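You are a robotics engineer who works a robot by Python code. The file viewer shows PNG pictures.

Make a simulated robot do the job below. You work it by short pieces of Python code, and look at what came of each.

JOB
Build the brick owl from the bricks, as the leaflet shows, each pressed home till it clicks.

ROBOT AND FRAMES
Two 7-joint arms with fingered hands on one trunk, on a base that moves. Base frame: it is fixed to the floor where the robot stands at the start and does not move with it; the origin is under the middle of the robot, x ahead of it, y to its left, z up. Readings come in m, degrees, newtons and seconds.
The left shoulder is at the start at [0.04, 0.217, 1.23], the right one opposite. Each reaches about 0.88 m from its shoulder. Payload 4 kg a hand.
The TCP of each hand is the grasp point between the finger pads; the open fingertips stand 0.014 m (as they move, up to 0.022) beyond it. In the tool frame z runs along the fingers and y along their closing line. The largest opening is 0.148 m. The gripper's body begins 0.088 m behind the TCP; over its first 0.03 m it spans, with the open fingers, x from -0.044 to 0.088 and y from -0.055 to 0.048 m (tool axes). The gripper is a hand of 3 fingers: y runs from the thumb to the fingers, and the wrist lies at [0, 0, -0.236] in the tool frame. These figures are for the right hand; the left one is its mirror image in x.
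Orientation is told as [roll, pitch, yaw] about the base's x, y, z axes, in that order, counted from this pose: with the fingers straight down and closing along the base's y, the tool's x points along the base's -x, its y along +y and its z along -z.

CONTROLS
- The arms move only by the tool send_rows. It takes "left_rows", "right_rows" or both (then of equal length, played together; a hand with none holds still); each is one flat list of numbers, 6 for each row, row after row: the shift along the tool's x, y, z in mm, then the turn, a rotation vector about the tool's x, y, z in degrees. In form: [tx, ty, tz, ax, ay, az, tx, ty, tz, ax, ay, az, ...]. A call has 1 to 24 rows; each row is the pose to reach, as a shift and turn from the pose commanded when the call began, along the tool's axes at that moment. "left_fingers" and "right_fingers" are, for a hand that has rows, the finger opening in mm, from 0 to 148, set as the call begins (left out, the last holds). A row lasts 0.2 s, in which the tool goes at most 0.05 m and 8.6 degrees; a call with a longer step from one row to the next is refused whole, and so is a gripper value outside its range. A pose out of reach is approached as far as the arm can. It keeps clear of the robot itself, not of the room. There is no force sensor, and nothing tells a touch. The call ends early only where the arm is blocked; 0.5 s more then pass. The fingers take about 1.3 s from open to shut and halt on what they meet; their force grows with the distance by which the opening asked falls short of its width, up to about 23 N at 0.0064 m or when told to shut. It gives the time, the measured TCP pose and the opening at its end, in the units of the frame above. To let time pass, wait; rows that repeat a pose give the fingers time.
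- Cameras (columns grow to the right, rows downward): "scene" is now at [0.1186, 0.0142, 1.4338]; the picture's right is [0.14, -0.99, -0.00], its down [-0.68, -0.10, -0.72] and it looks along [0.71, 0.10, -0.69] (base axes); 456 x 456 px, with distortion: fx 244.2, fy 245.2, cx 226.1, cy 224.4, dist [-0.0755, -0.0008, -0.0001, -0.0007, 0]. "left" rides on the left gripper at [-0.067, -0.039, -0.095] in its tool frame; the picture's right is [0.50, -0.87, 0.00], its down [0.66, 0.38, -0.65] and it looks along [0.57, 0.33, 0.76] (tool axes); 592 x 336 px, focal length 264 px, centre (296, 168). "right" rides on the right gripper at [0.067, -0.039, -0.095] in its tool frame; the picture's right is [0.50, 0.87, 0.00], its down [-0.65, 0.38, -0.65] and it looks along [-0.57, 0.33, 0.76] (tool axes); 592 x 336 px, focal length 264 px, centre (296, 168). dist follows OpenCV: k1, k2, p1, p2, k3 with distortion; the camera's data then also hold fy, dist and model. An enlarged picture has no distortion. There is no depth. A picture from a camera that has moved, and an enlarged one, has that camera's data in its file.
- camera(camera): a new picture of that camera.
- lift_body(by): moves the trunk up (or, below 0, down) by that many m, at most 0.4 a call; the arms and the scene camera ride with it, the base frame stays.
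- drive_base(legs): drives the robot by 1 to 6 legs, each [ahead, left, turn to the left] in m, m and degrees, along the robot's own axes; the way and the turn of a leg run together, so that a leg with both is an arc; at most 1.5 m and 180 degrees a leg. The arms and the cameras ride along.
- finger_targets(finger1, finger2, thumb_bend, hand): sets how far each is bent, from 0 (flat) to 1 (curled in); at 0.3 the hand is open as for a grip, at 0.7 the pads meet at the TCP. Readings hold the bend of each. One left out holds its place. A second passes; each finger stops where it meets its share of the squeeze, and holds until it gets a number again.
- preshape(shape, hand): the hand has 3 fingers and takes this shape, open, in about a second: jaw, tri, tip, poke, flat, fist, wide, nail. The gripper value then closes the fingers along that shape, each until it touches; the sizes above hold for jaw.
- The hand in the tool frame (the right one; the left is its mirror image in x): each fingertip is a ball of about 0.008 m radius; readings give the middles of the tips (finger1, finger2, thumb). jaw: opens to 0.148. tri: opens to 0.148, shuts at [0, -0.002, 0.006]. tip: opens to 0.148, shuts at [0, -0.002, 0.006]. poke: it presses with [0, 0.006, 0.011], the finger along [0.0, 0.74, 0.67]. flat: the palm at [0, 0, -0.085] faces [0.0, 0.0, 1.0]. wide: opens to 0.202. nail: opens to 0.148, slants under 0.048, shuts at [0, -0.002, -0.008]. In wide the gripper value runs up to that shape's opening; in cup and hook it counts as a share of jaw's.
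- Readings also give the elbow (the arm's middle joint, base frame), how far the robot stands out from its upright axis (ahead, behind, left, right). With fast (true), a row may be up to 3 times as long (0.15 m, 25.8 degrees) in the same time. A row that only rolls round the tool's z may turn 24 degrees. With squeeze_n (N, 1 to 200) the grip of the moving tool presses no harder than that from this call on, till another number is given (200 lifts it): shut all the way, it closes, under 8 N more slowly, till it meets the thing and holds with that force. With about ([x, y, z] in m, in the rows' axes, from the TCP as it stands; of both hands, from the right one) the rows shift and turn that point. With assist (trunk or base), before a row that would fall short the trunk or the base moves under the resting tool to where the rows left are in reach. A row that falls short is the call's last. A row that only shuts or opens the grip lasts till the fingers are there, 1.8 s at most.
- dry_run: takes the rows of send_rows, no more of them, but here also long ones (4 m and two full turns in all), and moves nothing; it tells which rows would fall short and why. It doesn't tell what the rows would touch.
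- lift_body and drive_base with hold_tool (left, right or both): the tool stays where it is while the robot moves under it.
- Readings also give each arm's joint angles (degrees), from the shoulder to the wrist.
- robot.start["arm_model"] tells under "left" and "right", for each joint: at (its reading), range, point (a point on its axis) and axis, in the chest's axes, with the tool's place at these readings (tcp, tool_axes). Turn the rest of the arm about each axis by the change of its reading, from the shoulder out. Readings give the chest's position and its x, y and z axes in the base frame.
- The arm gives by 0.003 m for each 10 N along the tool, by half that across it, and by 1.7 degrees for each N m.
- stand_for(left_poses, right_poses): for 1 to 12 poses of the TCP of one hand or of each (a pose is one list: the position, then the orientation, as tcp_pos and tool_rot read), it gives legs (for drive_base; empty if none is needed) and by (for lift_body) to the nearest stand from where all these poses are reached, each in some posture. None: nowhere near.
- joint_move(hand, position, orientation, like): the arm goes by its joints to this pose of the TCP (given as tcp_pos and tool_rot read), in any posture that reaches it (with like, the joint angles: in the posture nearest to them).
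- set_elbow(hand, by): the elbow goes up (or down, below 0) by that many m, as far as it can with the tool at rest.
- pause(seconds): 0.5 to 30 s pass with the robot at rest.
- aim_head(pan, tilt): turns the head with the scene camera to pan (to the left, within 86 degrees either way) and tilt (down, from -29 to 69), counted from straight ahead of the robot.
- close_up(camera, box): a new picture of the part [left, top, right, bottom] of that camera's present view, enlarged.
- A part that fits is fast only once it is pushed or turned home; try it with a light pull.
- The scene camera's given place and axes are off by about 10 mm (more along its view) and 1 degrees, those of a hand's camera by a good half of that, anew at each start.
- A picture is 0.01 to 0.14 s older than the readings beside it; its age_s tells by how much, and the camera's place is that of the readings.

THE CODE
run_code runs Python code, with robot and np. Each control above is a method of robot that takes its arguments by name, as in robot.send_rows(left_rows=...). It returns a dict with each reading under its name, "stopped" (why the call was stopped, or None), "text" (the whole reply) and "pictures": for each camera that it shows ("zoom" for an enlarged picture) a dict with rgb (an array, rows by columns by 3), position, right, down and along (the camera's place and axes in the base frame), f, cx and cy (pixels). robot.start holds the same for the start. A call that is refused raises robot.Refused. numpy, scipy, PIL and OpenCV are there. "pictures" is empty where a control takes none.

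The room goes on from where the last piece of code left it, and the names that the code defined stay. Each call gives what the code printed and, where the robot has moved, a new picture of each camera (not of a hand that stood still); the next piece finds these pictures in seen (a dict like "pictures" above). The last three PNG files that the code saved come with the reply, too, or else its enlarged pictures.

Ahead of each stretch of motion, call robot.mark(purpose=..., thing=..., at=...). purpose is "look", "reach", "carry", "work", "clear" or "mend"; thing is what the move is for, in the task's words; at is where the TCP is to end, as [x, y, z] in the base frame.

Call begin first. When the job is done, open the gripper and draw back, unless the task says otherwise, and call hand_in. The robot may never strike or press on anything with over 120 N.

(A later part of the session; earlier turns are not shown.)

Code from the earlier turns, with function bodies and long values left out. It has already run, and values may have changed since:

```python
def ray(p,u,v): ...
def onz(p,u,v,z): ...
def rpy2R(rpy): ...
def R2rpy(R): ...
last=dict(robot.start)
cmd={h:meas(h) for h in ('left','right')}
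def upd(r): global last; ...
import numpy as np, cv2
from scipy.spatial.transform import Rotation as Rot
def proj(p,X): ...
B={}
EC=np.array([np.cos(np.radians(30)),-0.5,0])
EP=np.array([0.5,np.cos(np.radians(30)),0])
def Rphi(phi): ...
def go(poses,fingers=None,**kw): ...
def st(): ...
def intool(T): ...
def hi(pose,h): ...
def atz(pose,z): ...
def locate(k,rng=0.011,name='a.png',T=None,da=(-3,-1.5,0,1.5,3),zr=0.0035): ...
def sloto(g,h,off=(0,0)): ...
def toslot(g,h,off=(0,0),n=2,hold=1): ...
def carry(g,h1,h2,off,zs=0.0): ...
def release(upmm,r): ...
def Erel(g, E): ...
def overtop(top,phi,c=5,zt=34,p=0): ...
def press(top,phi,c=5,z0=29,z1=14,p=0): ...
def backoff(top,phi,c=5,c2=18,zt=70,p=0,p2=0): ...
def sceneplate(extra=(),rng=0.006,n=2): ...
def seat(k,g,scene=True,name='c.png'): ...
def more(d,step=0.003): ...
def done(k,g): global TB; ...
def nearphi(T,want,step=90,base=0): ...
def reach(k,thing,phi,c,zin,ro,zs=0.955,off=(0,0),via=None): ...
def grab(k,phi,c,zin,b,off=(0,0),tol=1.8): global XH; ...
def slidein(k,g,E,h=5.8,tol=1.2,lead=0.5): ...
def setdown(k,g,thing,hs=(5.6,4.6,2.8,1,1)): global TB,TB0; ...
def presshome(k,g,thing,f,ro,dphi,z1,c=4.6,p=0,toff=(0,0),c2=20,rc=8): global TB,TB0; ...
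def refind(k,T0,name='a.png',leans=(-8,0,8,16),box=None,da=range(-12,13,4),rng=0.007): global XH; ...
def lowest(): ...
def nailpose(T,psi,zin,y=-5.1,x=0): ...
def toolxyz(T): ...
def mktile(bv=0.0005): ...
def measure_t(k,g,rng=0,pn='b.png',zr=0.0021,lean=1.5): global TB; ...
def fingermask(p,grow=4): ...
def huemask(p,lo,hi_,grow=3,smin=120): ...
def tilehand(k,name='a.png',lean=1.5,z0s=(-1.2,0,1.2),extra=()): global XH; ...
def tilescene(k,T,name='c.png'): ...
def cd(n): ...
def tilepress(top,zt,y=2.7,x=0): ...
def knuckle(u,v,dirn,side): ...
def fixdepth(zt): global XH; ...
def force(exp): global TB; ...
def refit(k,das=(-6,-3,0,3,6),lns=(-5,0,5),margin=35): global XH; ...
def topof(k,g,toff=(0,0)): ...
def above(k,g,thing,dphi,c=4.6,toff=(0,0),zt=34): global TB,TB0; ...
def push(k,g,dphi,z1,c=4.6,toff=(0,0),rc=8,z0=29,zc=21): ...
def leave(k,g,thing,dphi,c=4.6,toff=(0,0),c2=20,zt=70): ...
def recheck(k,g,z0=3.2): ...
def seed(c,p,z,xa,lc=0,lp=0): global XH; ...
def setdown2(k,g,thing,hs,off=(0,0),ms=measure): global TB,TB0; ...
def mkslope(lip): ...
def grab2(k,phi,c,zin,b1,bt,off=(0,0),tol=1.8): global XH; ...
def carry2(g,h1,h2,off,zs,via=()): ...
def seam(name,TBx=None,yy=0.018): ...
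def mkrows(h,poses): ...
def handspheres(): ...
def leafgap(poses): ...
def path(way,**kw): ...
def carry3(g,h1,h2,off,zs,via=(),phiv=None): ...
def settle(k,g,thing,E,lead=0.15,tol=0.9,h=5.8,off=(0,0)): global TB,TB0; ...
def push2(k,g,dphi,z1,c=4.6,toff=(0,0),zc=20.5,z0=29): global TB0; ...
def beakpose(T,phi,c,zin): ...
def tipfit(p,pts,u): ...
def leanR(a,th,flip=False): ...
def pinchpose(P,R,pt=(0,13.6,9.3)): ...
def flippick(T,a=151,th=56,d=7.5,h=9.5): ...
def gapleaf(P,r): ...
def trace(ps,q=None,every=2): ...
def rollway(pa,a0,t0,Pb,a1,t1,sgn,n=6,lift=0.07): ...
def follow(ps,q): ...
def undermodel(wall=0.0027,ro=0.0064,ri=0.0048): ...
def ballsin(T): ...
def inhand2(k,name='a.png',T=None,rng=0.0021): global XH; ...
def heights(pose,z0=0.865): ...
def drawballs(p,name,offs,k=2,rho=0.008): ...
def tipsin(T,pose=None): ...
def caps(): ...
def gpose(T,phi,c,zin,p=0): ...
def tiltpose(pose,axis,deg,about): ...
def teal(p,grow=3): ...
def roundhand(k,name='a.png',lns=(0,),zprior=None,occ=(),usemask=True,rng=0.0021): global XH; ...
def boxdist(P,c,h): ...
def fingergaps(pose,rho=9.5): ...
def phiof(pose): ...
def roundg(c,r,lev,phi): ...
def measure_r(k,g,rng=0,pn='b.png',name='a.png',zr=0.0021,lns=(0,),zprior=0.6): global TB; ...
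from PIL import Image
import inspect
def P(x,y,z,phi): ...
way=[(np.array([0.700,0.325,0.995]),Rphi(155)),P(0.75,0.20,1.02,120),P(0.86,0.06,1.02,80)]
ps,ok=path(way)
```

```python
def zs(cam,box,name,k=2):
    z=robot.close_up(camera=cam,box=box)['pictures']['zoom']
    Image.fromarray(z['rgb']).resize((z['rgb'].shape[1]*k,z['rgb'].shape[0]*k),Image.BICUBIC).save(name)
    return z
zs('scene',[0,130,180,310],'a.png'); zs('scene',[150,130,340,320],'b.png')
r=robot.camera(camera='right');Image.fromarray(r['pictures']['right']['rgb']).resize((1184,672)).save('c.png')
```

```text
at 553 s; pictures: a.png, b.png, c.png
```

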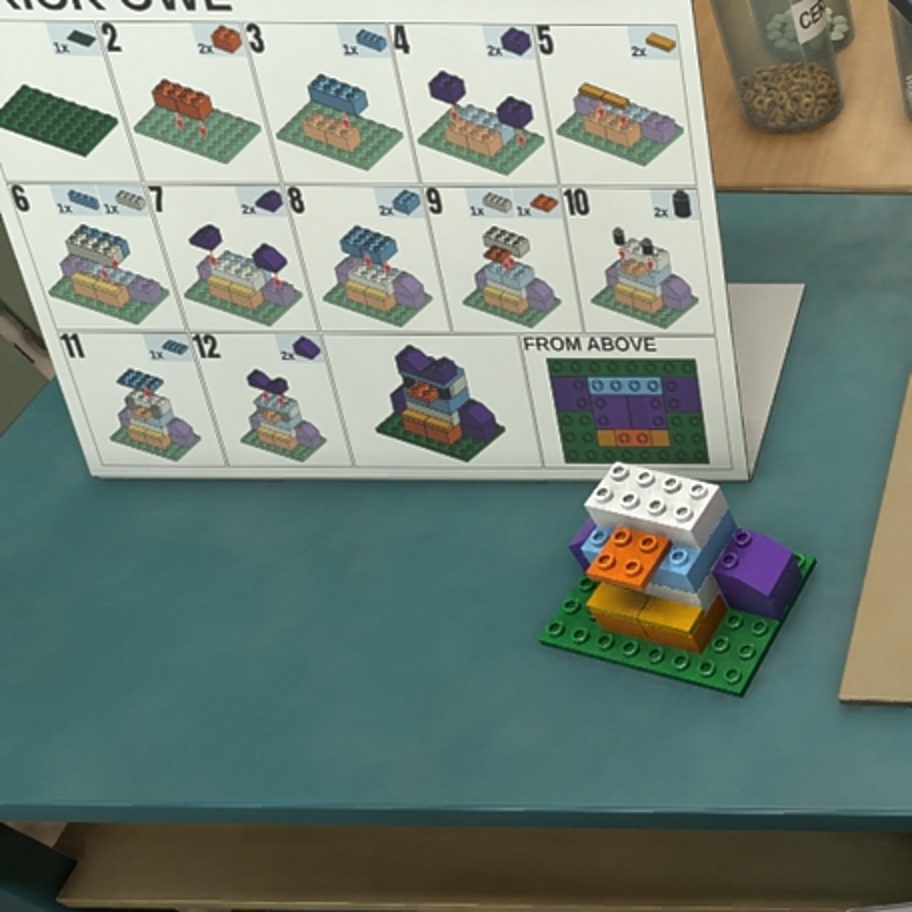

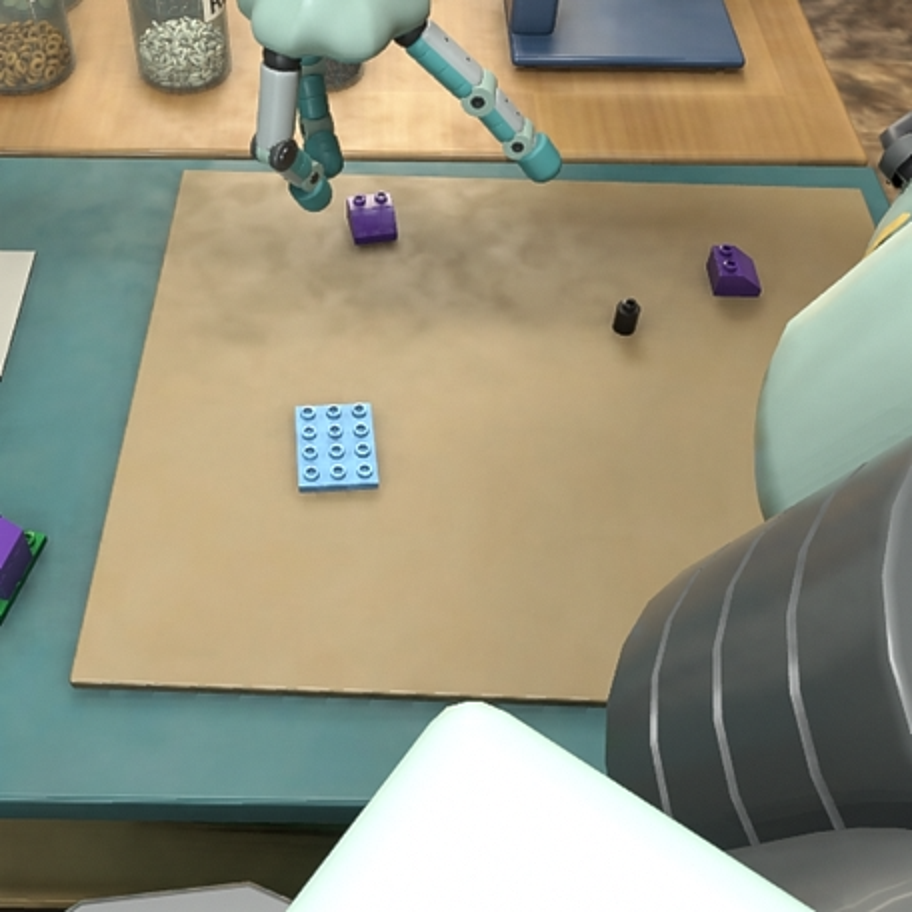

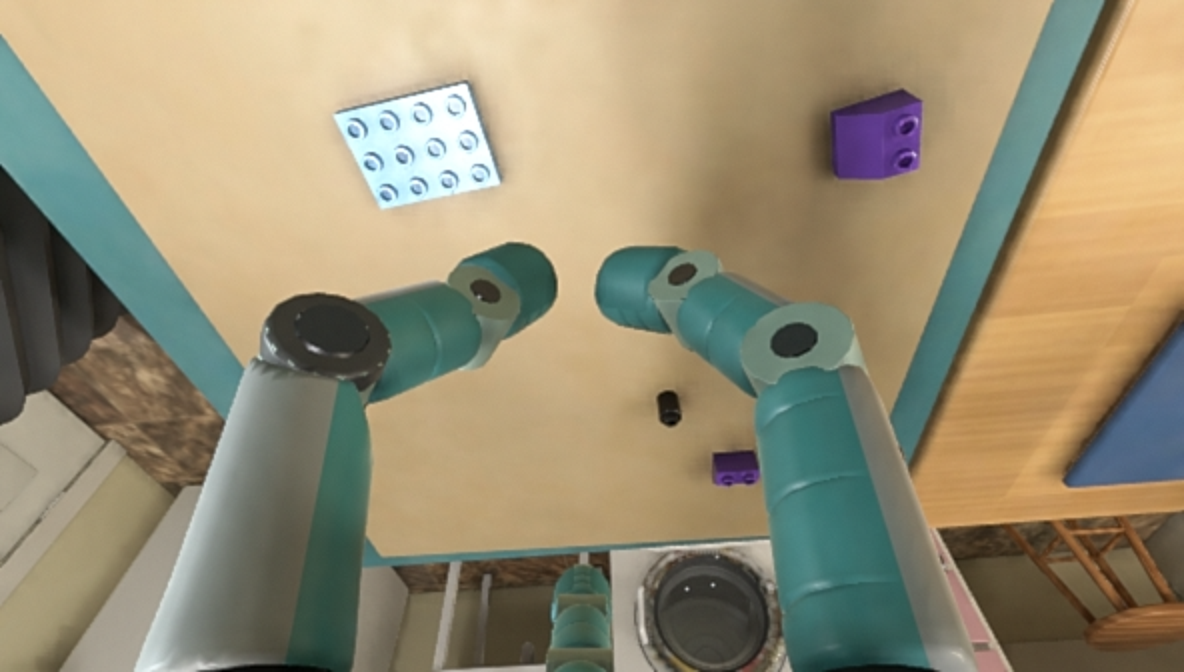

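```python
r=robot.camera(camera='left');pl=r['pictures']['left'];Image.fromarray(pl['rgb']).resize((1184,672)).save('a.png')
print(pl['position'],pl['along'],pl['right'],pl['down'])
zs('scene',[0,270,186,456],'b.png'); zs('scene',[130,260,290,420],'c.png')
```

```text
[0.1762 0.625  1.1898] [-0.6077 -0.2465 -0.755 ] [ 0.3748 -0.9272  0.001 ] [-0.7003 -0.2823  0.6557]
at 553 s; pictures: a.png, b.png, c.png
```

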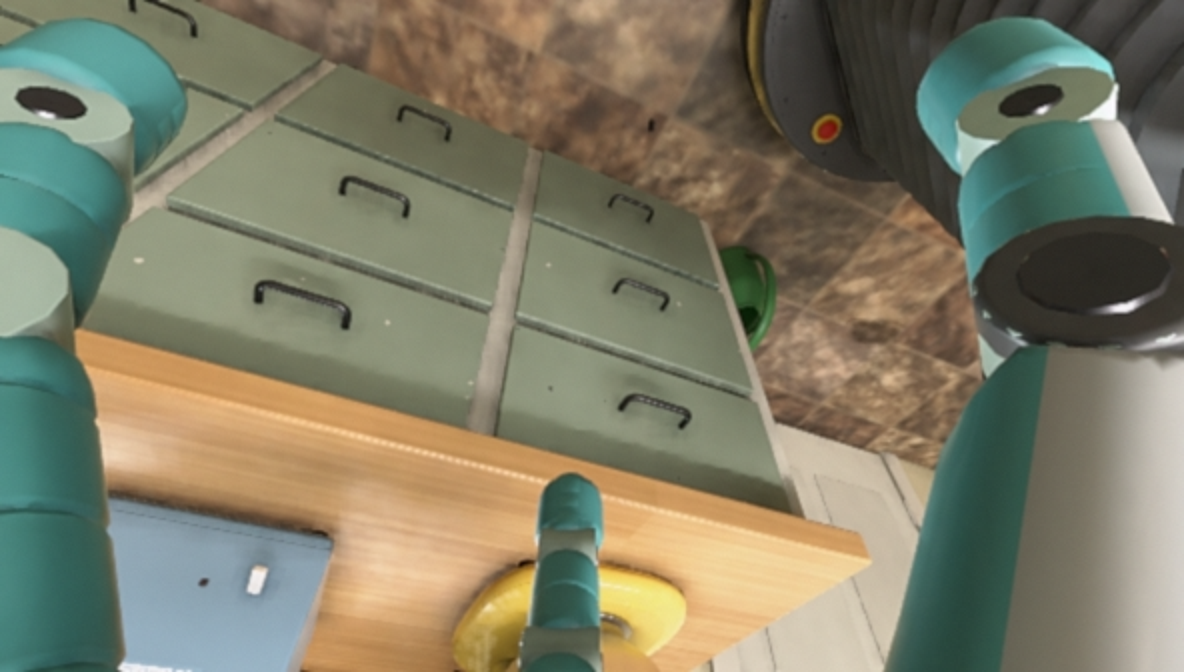

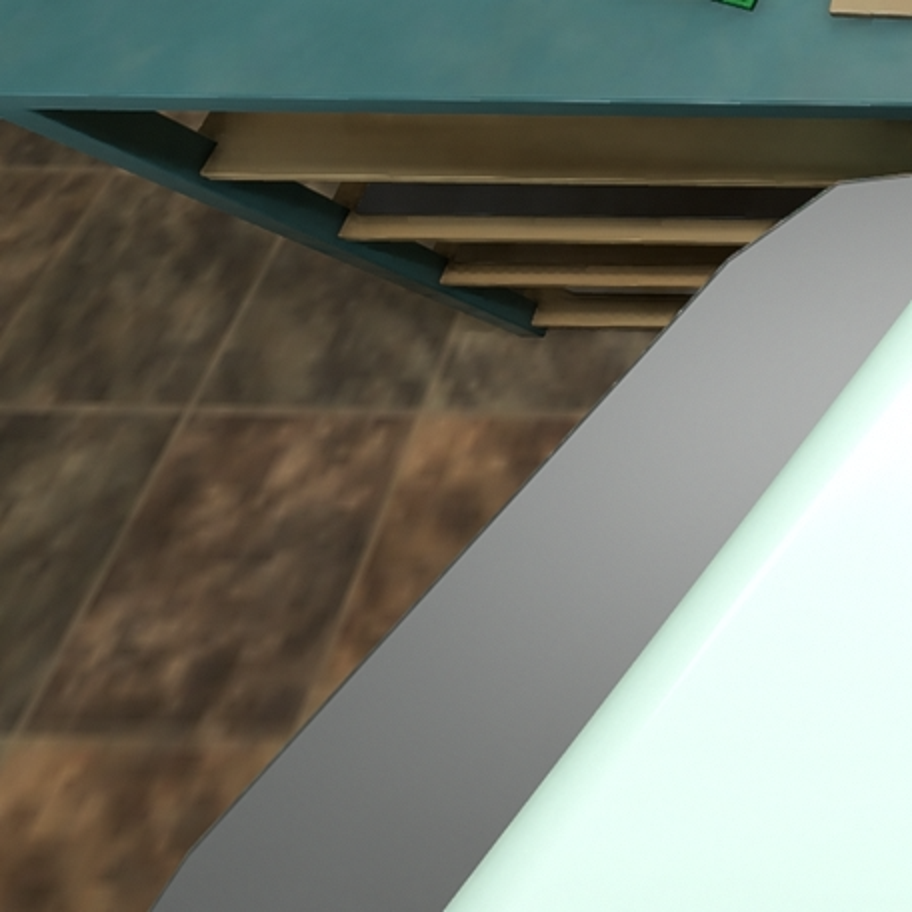

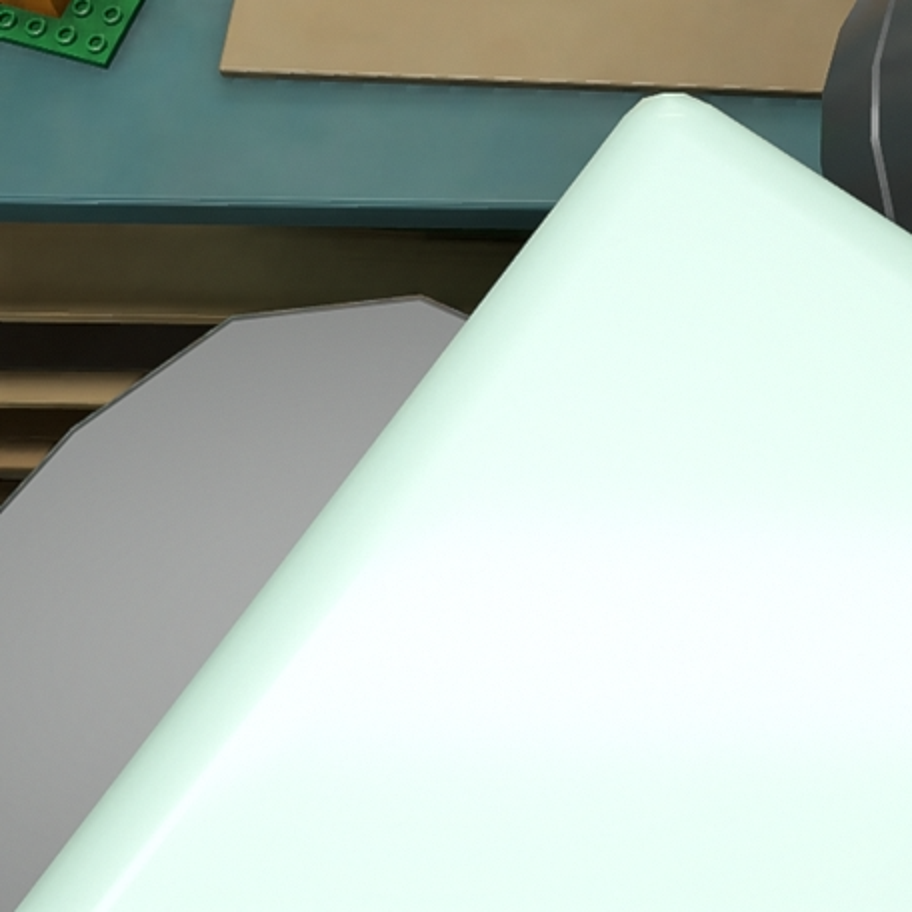

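```python
z=zs('left',[276,35,375,91],'a.png')
print(onz(pl,325.5,62.5,0.008))
z2=zs('left',[200,0,460,148],'b.png')
```

```text
[-0.1561  0.3492  0.008 ]
at 553 s; pictures: a.png, b.png
```

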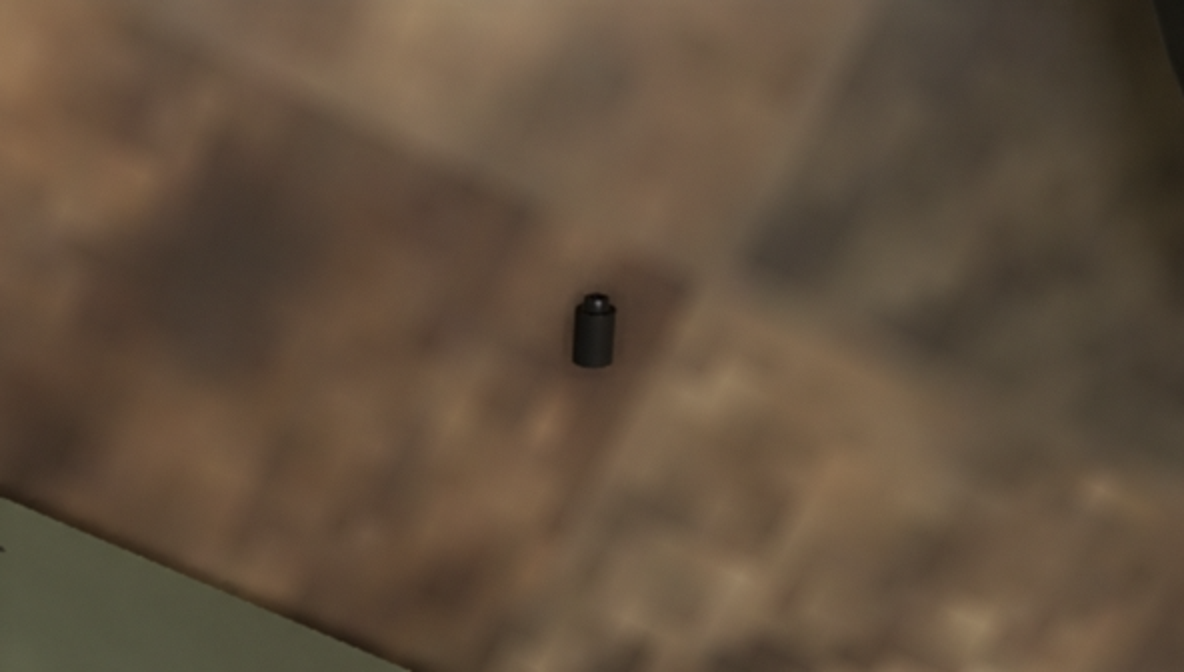

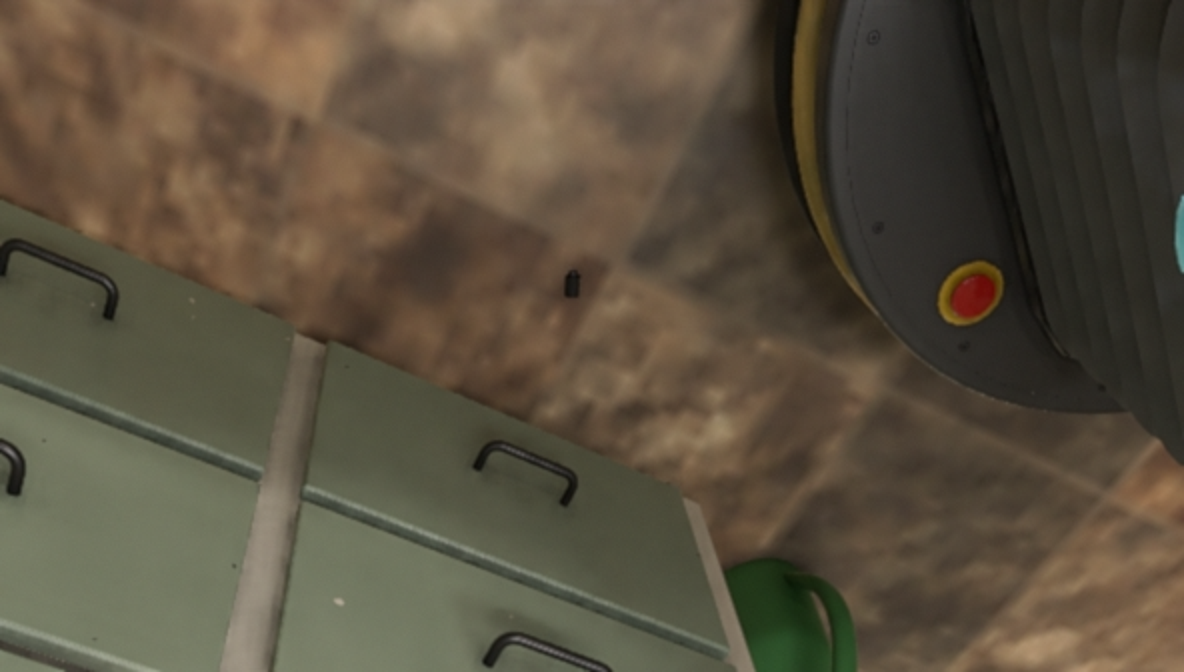

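```python
print({k:v for k,v in last.items() if k not in ('pictures','text')})
print(last['text'])
for yaw in (0,90,180,-90):
    for hand in ('left','right'):
        try:
            r=robot.stand_for(**{hand+'_poses':[[-0.156,0.349,0.004,0,0,yaw],[-0.156,0.349,0.10,0,0,yaw]]})
            print(hand,yaw,r['text'])
        except Exception as e: print(hand,yaw,e)
for u,v in [(330,347),(683,497),(0,200)]:
    print(onz(z2,u/2,v/2,0.0))
print('base edge',[np.round(onz(z2,u/2,v/2,0.1),3) for u,v in [(777,100),(830,270),(960,385),(1100,410)]])
print(robot.start['arm_model'])
```

```text
{'stopped': None, 'clock': 552.7, 'left_tcp_pos': [0.1046, 0.5954, 1.0951], 'left_tool_rot': [-0.1, 0.1, 52.0], 'left_gripper_width': 0.1478, 'left_shape': 'jaw', 'left_bend': [0.3, 0.3, 0.3], 'left_fingertips': [[-0.0709, 0.041, 0.006], [0.0713, 0.0407, 0.0063], [-0.0001, -0.082, 0.0057]], 'left_joint angles': [104.1, 80.0, -84.7, 117.0, -128.6, 134.2, -101.1], 'left_elbow': [-0.1504, 0.5015, 1.2518], 'right_tcp_pos': [0.8593, 0.0587, 1.0207], 'right_tool_rot': [-0.1, 0.0, -130.0], 'right_gripper_width': 0.0096, 'right_shape': 'fingers', 'right_bend': [0.67, 0.02, 0.66], 'right_fingertips': [[0.0109, 0.0067, 0.0061], [-0.0973, 0.0559, -0.0142], [0.0003, -0.0156, 0.0057]], 'right_joint angles': [112.3, 79.9, -110.1, 102.2, -121.7, 110.6, -102.3], 'right_elbow': [0.7512, -0.2018, 1.2529], 'trunk travel left (down, up)': [-0.397, 0.109], 'robot x, y, heading': [0.2204, 0.0489, 52.1], 'stands out': [0.498, 0.276, 0.639, 0.637], 'chest position': [0.2225, 0.053, 1.2251], 'chest axes': [[0.6164, 0.7874, -0.0029], [-0.7874, 0.6164, 0.0002], [0.002, 0.0022, 1.0]], 'head pan, tilt': [-53.9, 50.0], 'arm_model': {'left': {'at': [96.35, 54.31, -76.46, 126.62, -121.87, 128.58, -61.75], 'range': [[-66.0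, 170.0], [-23.0, 147.0], [-147.0, 147.0], [2.0, 144.0], [-164.0, 164.0], [-164.0, 164.0], [-172.0, 172.0]], 'point': [[0.0347, 0.1458, 0.0011], [0.0347, 0.2159, 0.0011], [0.0982, 0.3049, 0.0085], [0.2692, 0.4955, 0.0354], [0.3201, 0.4214, 0.0623], [0.3696, 0.2438, 0.1037], [0.37, 0.2439, 0.0487]], 'axis': [[0.0, -1.0, -0.0005], [-0.1148, -0.0005, 0.9934], [-0.5796, -0.8121, -0.0674], [0.3005, -0.1361, -0.944], [-0.2622, 0.9398, -0.219], [0.4058, 0.7627, 0.5036], [-0.0074, -0.0005, 1.0]], 'slides': [False, False, False, False, False, False, False], 'tcp': [0.3714, 0.2439, -0.132], 'tool_axes': [[-1.0, -0.0005, -0.0074], [-0.0005, 1.0, 0.0005], [0.0074, 0.0005, -1.0]]}, 'right': {'at': [98.41, 34.78, -76.36, 112.97, -123.91, 130.98, 123.02], 'range': [[-66.0, 170.0], [-23.0, 147.0], [-147.0, 147.0], [2.0, 144.0], [-164.0, 164.0], [-164.0, 164.0], [-172.0, 172.0]], 'point': [[0.0347, -0.1471, 0.0009], [0.0347, -0.2172, 0.0009], [0.1237, -0.2797, 0.0144], [0.3467, -0.4016, 0.0554], [0.389, -0.3229, 0.0842], [0.4183, -0.1421, 0.1302], [0.4187, -0.142, 0.0752]], 'axis': [[0.0, -1.0, -0.0005], [0.1504, 0.0005, -0.9886], [0.812, -0.5705, 0.1232], [-0.2791, -0.1941, 0.9404], [0.1552, 0.9574, 0.2437], [-0.4685, 0.7264, -0.5029], [0.0073, 0.001, -1.0]], 'slides': [False, False, False, False, False, False, False], 'tcp': [0.42, -0.1418, -0.1055], 'tool_axes': [[-1.0, -0.0004, -0.0073], [-0.0004, 1.0, 0.001], [0.0073, 0.001, -1.0]]}}, "left joints allow a turn about the tool's z of": [70.0, -290.0], "right joints allow a turn about the tool's z of": [280.0, -70.0]}
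clock: 552.7
left_tcp_pos: [0.1046, 0.5954, 1.0951]
left_tool_rot: [-0.1, 0.1, 52.0]
left_gripper_width: 0.1478
left_shape: jaw
left_bend: [0.3, 0.3, 0.3]
left_fingertips: [[-0.0709, 0.041, 0.006], [0.0713, 0.0407, 0.0063], [-0.0001, -0.082, 0.0057]]
left_joint angles: [104.1, 80.0, -84.7, 117.0, -128.6, 134.2, -101.1]
left_elbow: [-0.1504, 0.5015, 1.2518]
right_tcp_pos: [0.8593, 0.0587, 1.0207]
right_tool_rot: [-0.1, 0.0, -130.0]
right_gripper_width: 0.0096
right_shape: fingers
right_bend: [0.67, 0.02, 0.66]
right_fingertips: [[0.0109, 0.0067, 0.0061], [-0.0973, 0.0559, -0.0142], [0.0003, -0.0156, 0.0057]]
right_joint angles: [112.3, 79.9, -110.1, 102.2, -121.7, 110.6, -102.3]
right_elbow: [0.7512, -0.2018, 1.2529]
right joints allow a turn about the tool's z of: [280.0, -70.0]
trunk travel left (down, up): [-0.397, 0.109]
robot x, y, heading: [0.2204, 0.0489, 52.1]
stands out: [0.498, 0.276, 0.639, 0.637]
chest position: [0.2225, 0.053, 1.2251]
chest axes: [[0.6164, 0.7874, -0.0029], [-0.7874, 0.6164, 0.0002], [0.002, 0.0022, 1.0]]
head pan, tilt: [-53.9, 50.0]
left 0 legs: None
by: None
right 0 legs: None
by: None
left 90 legs: None
by: None
right 90 legs: None
by: None
left 180 legs: None
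by: None
right 180 legs: None
by: None
left -90 legs: None
by: None
right -90 legs: None
by: None
[-0.3062  0.5459  0.    ]
[-0.3203  0.131   0.    ]
[-0.289   0.8763  0.    ]
base edge [array([0.065, 0.281, 0.1  ]), array([-0.033,  0.163,  0.1  ]), array([-0.077, -0.012,  0.1  ]), array([-0.047, -0.152,  0.1  ])]
{'left': {'at': [96.35, 54.31, -76.46, 126.62, -121.87, 128.58, -61.75], 'range': [[-66.0, 170.0], [-23.0, 147.0], [-147.0, 147.0], [2.0, 144.0], [-164.0, 164.0], [-164.0, 164.0], [-172.0, 172.0]], 'point': [[0.0347, 0.1458, 0.0011], [0.0347, 0.2159, 0.0011], [0.0982, 0.3049, 0.0085], [0.2692, 0.4955, 0.0354], [0.3201, 0.4214, 0.0623], [0.3696, 0.2438, 0.1037], [0.37, 0.2439, 0.0487]], 'axis': [[0.0, -1.0, -0.0005], [-0.1148, -0.0005, 0.9934], [-0.5796, -0.8121, -0.0674], [0.3005, -0.1361, -0.944], [-0.2622, 0.9398, -0.219], [0.4058, 0.7627, 0.5036], [-0.0074, -0.0005, 1.0]], 'slides': [False, False, False, False, False, False, False], 'tcp': [0.3714, 0.2439, -0.132], 'tool_axes': [[-1.0, -0.0005, -0.0074], [-0.0005, 1.0, 0.0005], [0.0074, 0.0005, -1.0]]}, 'right': {'at': [98.41, 34.78, -76.36, 112.97, -123.91, 130.98, 123.02], 'range': [[-66.0, 170.0], [-23.0, 147.0], [-147.0, 147.0], [2.0, 144.0], [-164.0, 164.0], [-164.0, 164.0], [-172.0, 172.0]], 'point': [[0.0347, -0.1471, 0.0009], [0.0347, -0.2172, 0.0009], [0.1237, -0.2797, 0.0144], [0.3467, -0.4016, 0.0554], [0.389, -0.3229, 0.0842], [0.4183, -0.1421, 0.1302], [0.4187, -0.142, 0.0752]], 'axis': [[0.0, -1.0, -0.0005], [0.1504, 0.0005, -0.9886], [0.812, -0.5705, 0.1232], [-0.2791, -0.1941, 0.9404], [0.1552, 0.9574, 0.2437], [-0.4685, 0.7264, -0.5029], [0.0073, 0.001, -1.0]], 'slides': [False, False, False, False, False, False, False], 'tcp': [0.42, -0.1418, -0.1055], 'tool_axes': [[-1.0, -0.0004, -0.0073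], [-0.0004, 1.0, 0.001], [0.0073, 0.001, -1.0]]}}
at 553 s; pictures: scene
```

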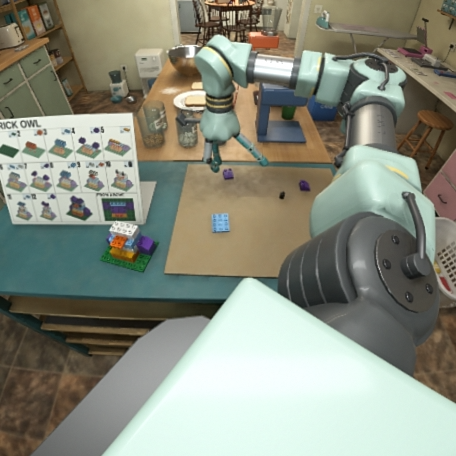

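```python
from scipy.optimize import minimize
AMD=robot.start['arm_model']
def FK(hand,q,pts=False):
    m=AMD[hand]; R=np.eye(3); t=np.zeros(3); P=[]
    for i in range(7):
        a=np.array(m['axis'][i]); a=a/np.linalg.norm(a); p=np.array(m['point'][i])
        P.append(R@p+t)
        Ri=Rot.from_rotvec(a*np.radians(q[i]-m['at'][i])).as_matrix()
        t=t+R@(p-Ri@p); R=R@Ri
    tcp=R@np.array(m['tcp'])+t; Rt=R@np.array(m['tool_axes']).T
    return (tcp,Rt,np.array(P)) if pts else (tcp,Rt)
C=np.array(last['chest position']); CA=np.array(last['chest axes']).T
for h in ('left','right'):
    t,Rt,Pj=FK(h,last[h+'_joint angles'],True)
    print(h,CA@t+C,last[h+'_tcp_pos'],R2rpy(CA@Rt)); print(Pj@CA.T+C)
rng_=np.array(AMD['left']['range'])
rs=np.random.RandomState(0)
for h in ('left','right'):
  best=[]
  for i in range(12):
    q0=rng_[:,0]+rs.rand(7)*(rng_[:,1]-rng_[:,0])
    r=minimize(lambda q:FK(h,q)[0][2]*100,q0,bounds=rng_,method='L-BFGS-B')
    t,Rt=FK(h,r.x); best.append((round(t[2],4),np.round(t[:2],3),np.round(Rt[:,2],2),np.round(r.x)))
  for b in sorted(best,key=lambda b:b[0])[:6]: print(h,b)
```

```text
left [0.1019 0.5922 1.0979] [0.1046, 0.5954, 1.0951] [-0.0015 -0.1008 51.9791]
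[[ 0.1291  0.1702  1.2261]
 [ 0.0739  0.2134  1.2261]
 [ 0.0003  0.2944  1.2309]
 [-0.1501  0.5024  1.2518]
 [-0.0753  0.5503  1.2818]
 [ 0.1016  0.5919  1.3336]
 [ 0.1016  0.5919  1.2786]]
right [0.8564 0.0571 1.0228] [0.8593, 0.0587, 1.0207] [  -0.1514    0.2954 -129.9447]
[[ 0.3597 -0.0103  1.2259]
 [ 0.4149 -0.0536  1.2259]
 [ 0.5108 -0.1061  1.2331]
 [ 0.7489 -0.2022  1.251 ]
 [ 0.8028 -0.1254  1.2549]
 [ 0.8561  0.0557  1.2585]
 [ 0.8562  0.056   1.2035]]
left (np.float64(-0.8806), array([0.035, 0.216]), array([ 0.,  0., -1.]), array([   2.,    4., -123.,   11.,    2.,   -7., -166.]))
left (np.float64(-0.8806), array([0.035, 0.216]), array([-0.,  0., -1.]), array([  3.,  -3., 142.,  11.,   2.,  -7., -64.]))
left (np.float64(-0.8806), array([0.035, 0.216]), array([ 0.,  0., -1.]), array([   1.,    5., -101.,   11.,    2.,   -7.,   66.]))
left (np.float64(-0.8805), array([0.035, 0.216]), array([-0.02,  0.01, -1.  ]), array([ -0.,  -5.,  83.,  11., 164.,   7., -22.]))
left (np.float64(-0.8805), array([0.035, 0.216]), array([ 0.02, -0.01, -1.  ]), array([   1.,    4., -112.,   11.,  164.,    7.,  165.]))
left (np.float64(-0.8805), array([0.035, 0.216]), array([-0.02, -0.01, -1.  ]), array([  -1.,    5.,  -79.,   11., -164.,    7.,    7.]))
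right (np.float64(-0.8807), array([ 0.035, -0.217]), array([-0.02, -0.  , -1.  ]), array([  1.,  -5.,  99.,  11., 164.,   7., -62.]))
right (np.float64(-0.8807), array([ 0.035, -0.217]), array([ 0., -0., -1.]), array([  0.,  -5.,  96.,  11.,   2.,  -7., -87.]))
right (np.float64(-0.8807), array([ 0.035, -0.217]), array([-0.  , -0.02, -1.  ]), array([ -5.,  -2.,  15.,  11., 164.,   7., 119.]))
right (np.float64(-0.8807), array([ 0.035, -0.217]), array([-0.01,  0.01, -1.  ]), array([  4.,  -3., 143.,  11., 164.,   7., 131.]))
right (np.float64(-0.8807), array([ 0.035, -0.217]), array([ 0.,  0., -1.]), array([  -5.,   -1.,   16.,   11.,    2.,   -7., -125.]))
right (np.float64(-0.8807), array([ 0.035, -0.217]), array([-0.,  0., -1.]), array([ -5.,   1., -17.,  11.,   2.,  -7., -23.]))
at 553 s; pictures: none, as the robot has not moved
```

```python
X=np.array([-0.156,0.349])
def Rlean(az,th,yaw):
    # tool z leans by th toward azimuth az
    a=np.radians(az); ax=np.array([np.sin(a),-np.cos(a),0])
    return Rot.from_rotvec(ax*np.radians(th)).as_matrix()@rpy2R([0,0,yaw])
print(Rlean(142,20,0)[:,2])
for z in (0.2,0.1,0.06,0.04,0.025,0.012):
    out=[]
    for th in (0,15,25):
        r=robot.stand_for(left_poses=[[X[0],X[1],z]+list(map(float,R2rpy(Rlean(142,th,52))))])
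        out.append((th,r.get('legs'),r.get('by')))
    print(z,out)
```

```text
[-0.2695  0.2106 -0.9397]
0.2 [(0, [[0.0, 0.075, 0.0]], -0.3), (15, [[0.0, 0.075, 0.0]], -0.3), (25, [[0.0, 0.075, 0.0]], -0.3)]
0.1 [(0, [[-0.15, 0.15, 0.0]], -0.3), (15, [[0.0, 0.075, 0.0]], -0.3), (25, None, None)]
0.06 [(0, None, None), (15, None, None), (25, None, None)]
0.04 [(0, None, None), (15, None, None), (25, None, None)]
0.025 [(0, None, None), (15, None, None), (25, None, None)]
0.012 [(0, None, None), (15, None, None), (25, None, None)]
at 553 s; pictures: scene
```

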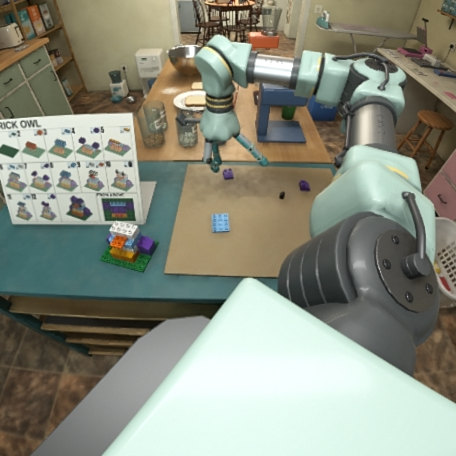

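```python
for z in (0.11,0.1,0.09,0.08,0.07):
    out=[]
    for th in (0,8,15):
        r=robot.stand_for(left_poses=[[X[0],X[1],z]+list(map(float,R2rpy(Rlean(142,th,52))))])
        out.append((th,r.get('legs'),r.get('by')))
    print(z,out)
Image.fromarray(robot.start['pictures']['scene']['rgb']).resize((912,912)).save('a.png')
Image.fromarray(robot.start['pictures']['left']['rgb']).resize((1184,672)).save('b.png')
for nm,(u,v) in dict(c1=(870,562),c2=(75,358),c3=(700,660)).items():
    print(nm,[np.round(onz(pl,u/2,v/2,zz),3) for zz in (0.85,0.9,0.95)])
for nm,(u,v) in dict(corner_top=(803,517),h1=(655,398),h2=(640,283),h3=(632,198),can=(750,290)).items():
    o=np.array(pl['position']); d=ray(pl,u/2,v/2); d=d[1] if isinstance(d,tuple) else d
    print(nm,np.round(o+d*(-0.31-o[0])/d[0],3), np.round(o+d*(-0.28-o[0])/d[0],3))
```

```text
0.11 [(0, [[0.0, 0.075, 0.0]], -0.3), (8, [[0.0, 0.075, 0.0]], -0.3), (15, [[0.0, 0.075, 0.0]], -0.3)]
0.1 [(0, [[-0.15, 0.15, 0.0]], -0.3), (8, [[0.0, 0.075, 0.0]], -0.3), (15, [[0.0, 0.075, 0.0]], -0.3)]
0.09 [(0, None, None), (8, [[-0.15, 0.15, 0.0], [0.0, 0.0, -15.0]], -0.3), (15, None, None)]
0.08 [(0, None, None), (8, None, None), (15, None, None)]
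0.07 [(0, None, None), (8, None, None), (15, None, None)]
c1 [array([-0.333,  0.011,  0.85 ]), array([-0.258,  0.102,  0.9  ]), array([-0.183,  0.192,  0.95 ])]
c2 [array([-0.292,  0.928,  0.85 ]), array([-0.223,  0.883,  0.9  ]), array([-0.154,  0.839,  0.95 ])]
c3 [array([-0.75 ,  0.037,  0.85 ]), array([-0.614,  0.124,  0.9  ]), array([-0.478,  0.21 ,  0.95 ])]
corner_top [-0.31   0.128  0.821] [-0.28   0.158  0.844]
h1 [-0.31   0.331  0.679] [-0.28   0.349  0.71 ]
h2 [-0.31   0.333  0.397] [-0.28   0.351  0.446]
h3 [-0.31   0.327  0.053] [-0.28   0.345  0.123]
can [-0.31   0.066  0.281] [-0.28   0.101  0.337]
at 553 s; pictures: scene, a.png, b.png
```

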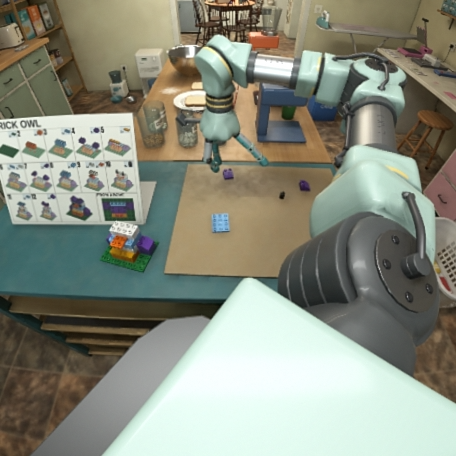

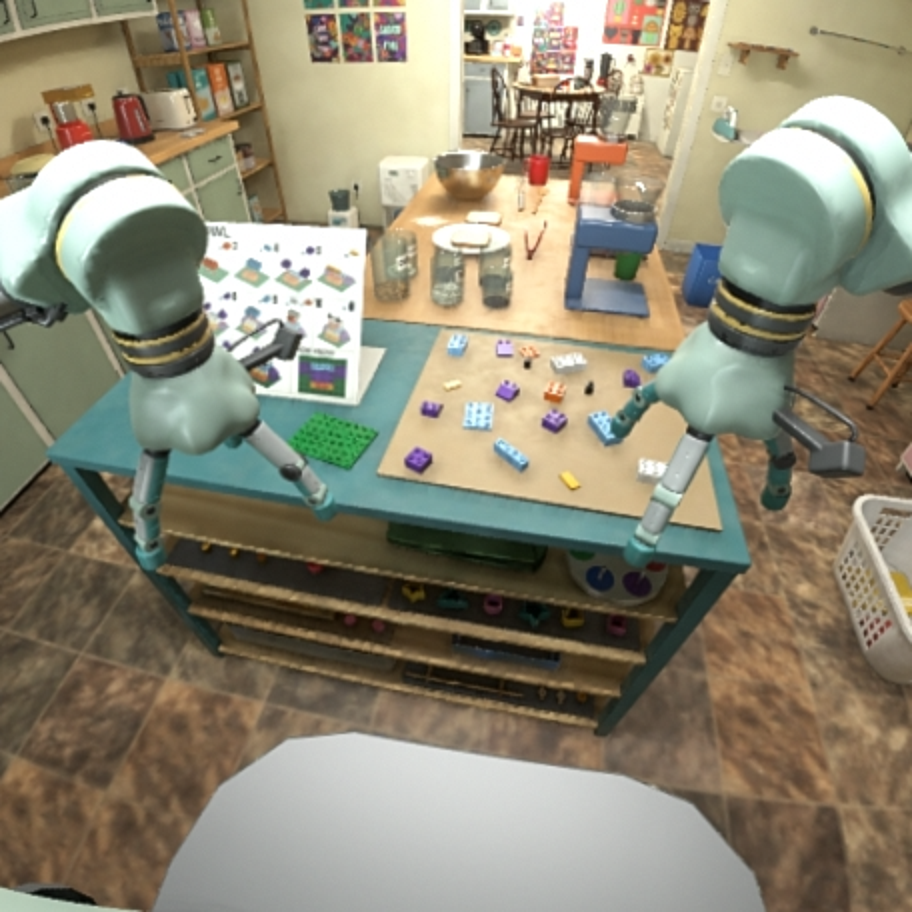

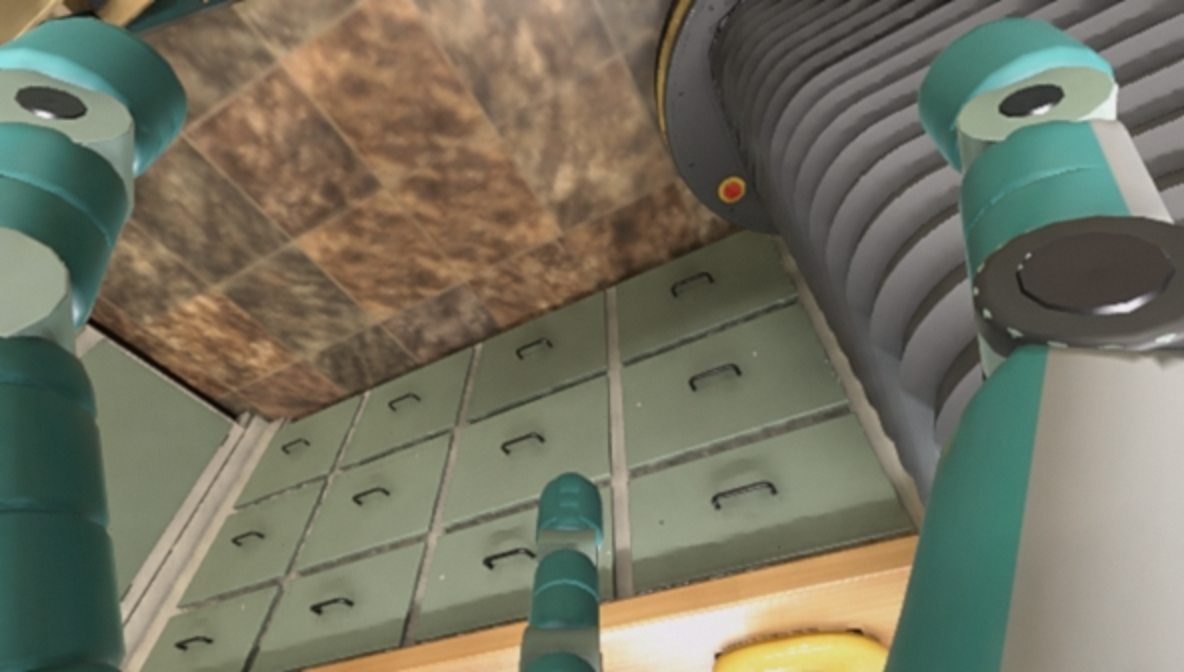

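```python
cd('locate'); cd('roundhand'); cd('measure_r'); cd('seeplate'); cd('slidein'); cd('setdown2'); cd('toslot'); cd('sloto'); cd('carry3'); cd('seat')
k='blk2'
gp=gpose(B[k],80,0,23)
ps,ok=path([atz(gp,0.97),hi(gp,28)])
print(ok, trace(ps))
```

```text
get_iter for_iter ->sx; (-1, 1) get_iter for_iter ->sy; ps .append hz + NULL zbox + NULL app + NULL TB (0, 1) get_iter x y z swap list0 swap get_iter for_iter ->x; (0, 1) get_iter get_iter for_iter ->y; 0.006 ZTOP 0 [] tuple2 get_iter get_iter for_iter ->z; x, sx * 0.064 * y sy * 0.048 * z tuple3 list_append jump_backward end_for ; jump_backward end_for ; jump_backward end_for ; swap ->z; ->y; ->x; call2 4 call2 call1 call1 ; jump_backward end_for ; jump_backward end_for ; robustfit + NULL assembly + NULL call0 TB, ps occ 0.0021 zr, labels ('rng', 'zr', 'labels') call_kw unpack_sequence ->T; ->info; verbose to_bool pop_jump_if_false show + NULL T 'plate' call2 ; print + NULL '  ' info call2 ; name to_bool pop_jump_if_false np .vstack assembly + NULL call0 get_iter m To swap list0 swap get_iter for_iter unpack_sequence ->('m', 'To'); corners + NULL m T To @ call2 list_append jump_backward end_for ; swap ->To; ->m; occ get_iter o swap list0 swap get_iter for_iter ->o; corners + NULL o call_function_ex list_append jump_backward end_for ; swap ->o; + call1 ->W; hz + NULL zbox + NULL W 4 call2 call1 ->pw; overlay + NULL pw assembly + NULL call0 get_iter m To swap list0 swap get_iter for_iter unpack_sequence ->('m', 'To'); m T To @ tuple2 list_append jump_backward end_for ; swap ->To; ->m; occ + name 2.4 (255, 0, 0) list1 len + NULL assembly + NULL call0 call1 * (0, 0, 255) list1 + ('k', 'cols') call_kw ; T return_value swap ; swap ->To; ->m; reraise swap ; swap ->z; ->y; ->x; reraise swap ; swap ->To; ->m; reraise swap ;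 swap ->o; reraise swap ; swap ->To; ->m; reraise 

slidein (k, g, E, h=5.8, tol=1.2, lead=0.5) : range + NULL 3 call1 get_iter for_iter ->i; E None 2 slice2 3 tuple2 [] 1000 * ->e; np .clip e -1.5 1.5 call3 unary_negative 1.5 / lead * ->off; toslot + NULL g, h off, i 0 bool(==) pop_jump_if_false 3 jump_forward 2 ('n',) call_kw ; measure + NULL k, g None ('pn',) call_kw unpack_sequence ->('T', 'E'); np .abs E None 2 slice2 3 tuple2 [] call1 .max call0 1000 * tol bool(<) pop_jump_if_true jump_backward ; E return_value end_for ; E return_value 

setdown2 (k, g, thing, hs, off=(0, 0), ms=<function measure at 0x7f5e6c9ec5e0>) : robot .mark 'work' thing toolfor + NULL slot + NULL g call_function_ex XH call2 0 [] get_iter v swap list0 swap get_iter for_iter ->v; float + NULL v call1 list_append jump_backward end_for ; swap ->v; ('purpose', 'thing', 'at') call_kw ; TB .copy call0 ->TB0; go + NULL hs get_iter h swap list0 swap get_iter for_iter ->h; toolfor + NULL sloto + NULL g, h off call3 XH call2 list_append jump_backward end_for ; swap ->h; call1 ; st + NULL call0 ; up + NULL TB 3.5 hs -1 [] - unary_negative 0.7 * call2 ->TB; ms k, g call2 unpack_sequence ->('T', 'E'); TB0 (2, 3) [] TB (2, 3) [] - 0.0003 / ->f; print + NULL 'force ~' round + NULL f 1 call2 call2 ; E, f tuple2 return_value swap ; swap ->v; reraise swap ; swap ->h; reraise 

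toslot (g, h, off=(0, 0), n=2, hold=1) : lin + NULL cmd 'right' [] toolfor + NULL sloto + NULL g, h off call3 XH call2 n ('n',) call_kw ->ps; go + NULL ps, ps -1 [] list1 hold * + call1 return_value 

sloto (g, h, off=(0, 0)) : up + NULL slot + NULL g call_function_ex h call2 ->('T', 'T'); None 3 slice2 3 tuple2 copy copy [] TB None 3 slice2 None 3 slice2 tuple2 [] np .array off 0 [] off 1 [] 0 list3 call1 @ 0.001 * += swap swap ->None; T return_value 

carry3 (g, h1, h2, off, zs, via=(), phiv=None) : cmd 'right' [] ->a; toolfor + NULL sloto + NULL g, h1 off call3 XH call2 ->b; toolfor + NULL sloto + NULL g, h2 off call3 XH call2 ->c; max + NULL a 0 [] 2 [] b 0 [] 2 [] zs call3 ->z; a 0 [] list1 via get_iter v swap list0 swap get_iter for_iter ->v; np .array v 0 [] v 1 [] z list3 call1 list_append jump_backward end_for ; swap ->v; + b 0 [] list1 + ->pts; pts 1 [] a 0 [] - ->d; 0 d 2 ->None; np .linalg .norm d call1 ->L; pts .insert 1 np .r_ a 0 [] d min + NULL 0.5 0.07 L / call2 * + None 2 binary_slice z tuple2 [] call2 ; np .r_ b 0 [] None 2 binary_slice z tuple2 [] pts -1 ->None; np .r_ 0 np .cumsum zip + NULL pts None -1 binary_slice pts 1 None binary_slice call2 get_iter p_ q swap list0 swap get_iter for_iter unpack_sequence ->p_; ->q; np .linalg .norm q p_ - call1 list_append jump_backward end_for ; swap ->q; ->p_; call1 tuple2 [] ->s; s s -1 [] /= ->s; Rot .from_matrix a 1 [] .T b 1 [] @ call1 .as_rotvec call0 ->rv; zip + NULL pts 1 None binary_slice s 1 None binary_slice call2 get_iter p_ u swap list0 swap get_iter for_iter unpack_sequence ->p_; ->u; p_, a 1 [] Rot .from_rotvec rv u * call1 .as_matrix call0 @ tuple2 list_append jump_backward end_for ; ->way; ->p_; ->u; path + NULL way c list1 + call1 unpack_sequence ->ps; ->ok; ok to_bool pop_jump_if_true  raise_varargs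 go + NULL ps ps -1 [] list1 2 * + call1 ; st + NULL call0 ; return_const swap ; swap ->v; reraise swap ; swap ->q; ->p_; reraise swap ; swap ->u; ->p_; reraise 

seat (k, g, scene=True, name='c.png') : MD kinds k [] [] ->m; np .linalg .inv TB call1 slot + NULL g call_function_ex @ ->L_; assembly + NULL call0 1 None binary_slice get_iter mm To swap list0 swap get_iter for_iter unpack_sequence ->('mm', 'To'); mm TB To @ tuple2 list_append jump_backward end_for ; ->occ; ->mm; ->To; 'hand' look + NULL m slot + NULL g call_function_ex 10 call3 list1 tuple2 list1 ->views; scene to_bool pop_jump_if_false sceneplate + NULL m, L_ tuple2 list1 call1 unpack_sequence ->('Ts_', 'ps'); ->info; print + NULL 'scene plate' info 'med' [] info 'inl' [] SCOFF 0 [] call4 ; name to_bool pop_jump_if_false overlay + NULL ps 0 [] assembly + NULL call0 m, L_ tuple2 list1 + get_iter mm To swap list0 swap get_iter for_iter unpack_sequence ->('mm', 'To'); mm, Ts_ To @ tuple2 list_append jump_backward end_for ; swap ->To; ->mm; name 2.6 (255, 0, 0) list1 len + NULL assembly + NULL call0 call1 * (0, 0, 255) list1 + ('k', 'cols') call_kw ; TB np .linalg .inv Ts_ call1 @ ->('D', 'ps'); get_iter p swap list0 swap get_iter for_iter ->p; withcam + NULL p, D camT + NULL p call1 @ call2 list_append jump_backward end_for ; ->q; ->p; q get_iter for_iter ->p; caps + NULL call0 p 'caps' ->None; jump_backward end_for ; views 'scene' q tuple2 'both' views 0 [] 1 [] q + tuple2 list2 += ->views; views get_iter extended_arg for_iter unpack_sequence ->n; ->ps; None ->best; (0, 1.2, 2.5) get_iter for_iter ->z0; fit + NULL m up + NULL slot + NULL g call_function_ex z0 call2 ps (2, 3, 4) occ (1, 0.8, 0.6, 0.5) (1, 1, 5, 5, 5, 1) ('free', 'occ', 'rgs', 'prior') call_kw unpack_sequence ->T; ->info; score + NULL m np .eye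 4 call1 tuple2 list1 T ps, occ call4 0 [] ->s; best pop_jump_if_none s best 0 [] bool(>) pop_jump_if_true jump_backward s T info tuple3 ->best; jump_backward end_for ; np .linalg .inv slot + NULL g call_function_ex call1 best 1 [] @ ->E; app + NULL E (-1, 1) get_iter x y swap list0 swap get_iter for_iter ->x; (-1, 1) get_iter get_iter for_iter ->y; x m .a * y m .b * 0 tuple3 list_append jump_backward end_for ; jump_backward end_for ; swap ->y; ->x; call2 None None slice2 2 tuple2 [] 1000 * ->cz; print + NULL '  seat' n 'z %.2f' E (2, 3) [] 1000 * % 'corners' cz .round 2 call1 'n' best 2 [] 'n' [] 'med' best 2 [] .get 'med' call1 call9 ; extended_arg jump_backward end_for ; E (2, 3) [] 1000 * cz tuple2 return_value swap ; swap ->To; ->mm; reraise swap ; swap ->To; ->mm; reraise swap ; swap ->p; reraise swap ; swap ->y; ->x; reraise 

rows 9 leaflet gap 117
0 [0.862 0.046 1.016] W [0.862 0.046 1.252] gap 202 122 [ 110.   81. -109.  102. -122.  110. -104.] 0.0
2 [ 0.87  -0.011  1.002] W [ 0.87  -0.011  1.238] gap 244 177 [ 147.   89. -147.  102. -124.  110. -110.] 0.0003
4 [ 0.88  -0.081  0.984] W [ 0.88  -0.081  1.22 ] gap 302 246 [  63.   98.  -69.  100. -119.  101. -116.] 0.0
6 [ 0.888 -0.135  0.951] W [ 0.888 -0.135  1.187] gap 348 300 [  69.  102.  -83.   96. -114.   92. -121.] 0.0
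8 [ 0.888 -0.135  0.916] W [ 0.888 -0.135  1.152] gap 346 300 [  63.  100.  -84.   94. -110.   82. -118.] 0.0
True [  62.6037  100.3205  -83.8394   94.4966 -110.1556   81.8558 -117.5132]
at 553 s; pictures: scene
```

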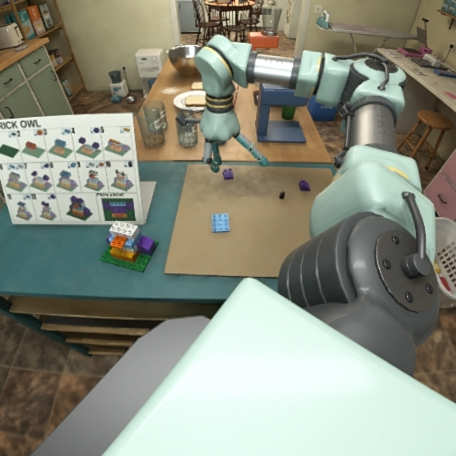

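```python
robot.mark(purpose='reach',thing='black round brick (eye)',at=[float(v) for v in gp[0]])
upd(robot.preshape(shape='nail',hand='right'))
go(ps+[ps[-1]],fingers=24,squeeze_n=200); st()
print(last['right_fingertips'])
T=locate(k,rng=0.008,da=(0,))
print(B[k][:3,3], intool(B[k]) if 1 else 0)
r=robot.camera(camera='right');Image.fromarray(r['pictures']['right']['rgb']).resize((1184,672)).save('b.png')
```

```text
tcp [ 887.6 -134.7  916.8] err [-0.1  0.6  0.9] roterr [0.06 0.08 0.  ] rot [-0.1, 0.0, -130.0] w 0.0237 bend [0.69, 0.69, 0.57]
 tips r [19.1 20.  19.7] z [-8.2 -7.7 -7.8] q [115.0, 103.5, -120.5, 95.2, -127.8, 101.7, -126.2] t 557.0
[[0.0162, 0.0101, -0.0082], [-0.0172, 0.0103, -0.0077], [-0.0006, -0.0197, -0.0078]]
blk2 [ 883.7  -134.68  861.84] [0.  0.  0.9]
   {'n': 134, 'N': 144, 'med': 0.053, 'inl': 0.85, 'sd': array([0.09, 0.33, 0.56]), 'score': 0.228}
  in hand: c -0.09 p -4.04 z 54.06 | lean c 0.00 p 0.00 | x-axis 79.10
[ 0.8837 -0.1347  0.8618] [[ 0.6547  0.7559  0.     -0.0021]
 [ 0.7559 -0.6547  0.     -0.0035]
 [ 0.      0.     -1.      0.0541]
 [ 0.      0.      0.      1.    ]]
at 557 s; pictures: scene, right, a.png, b.png
```

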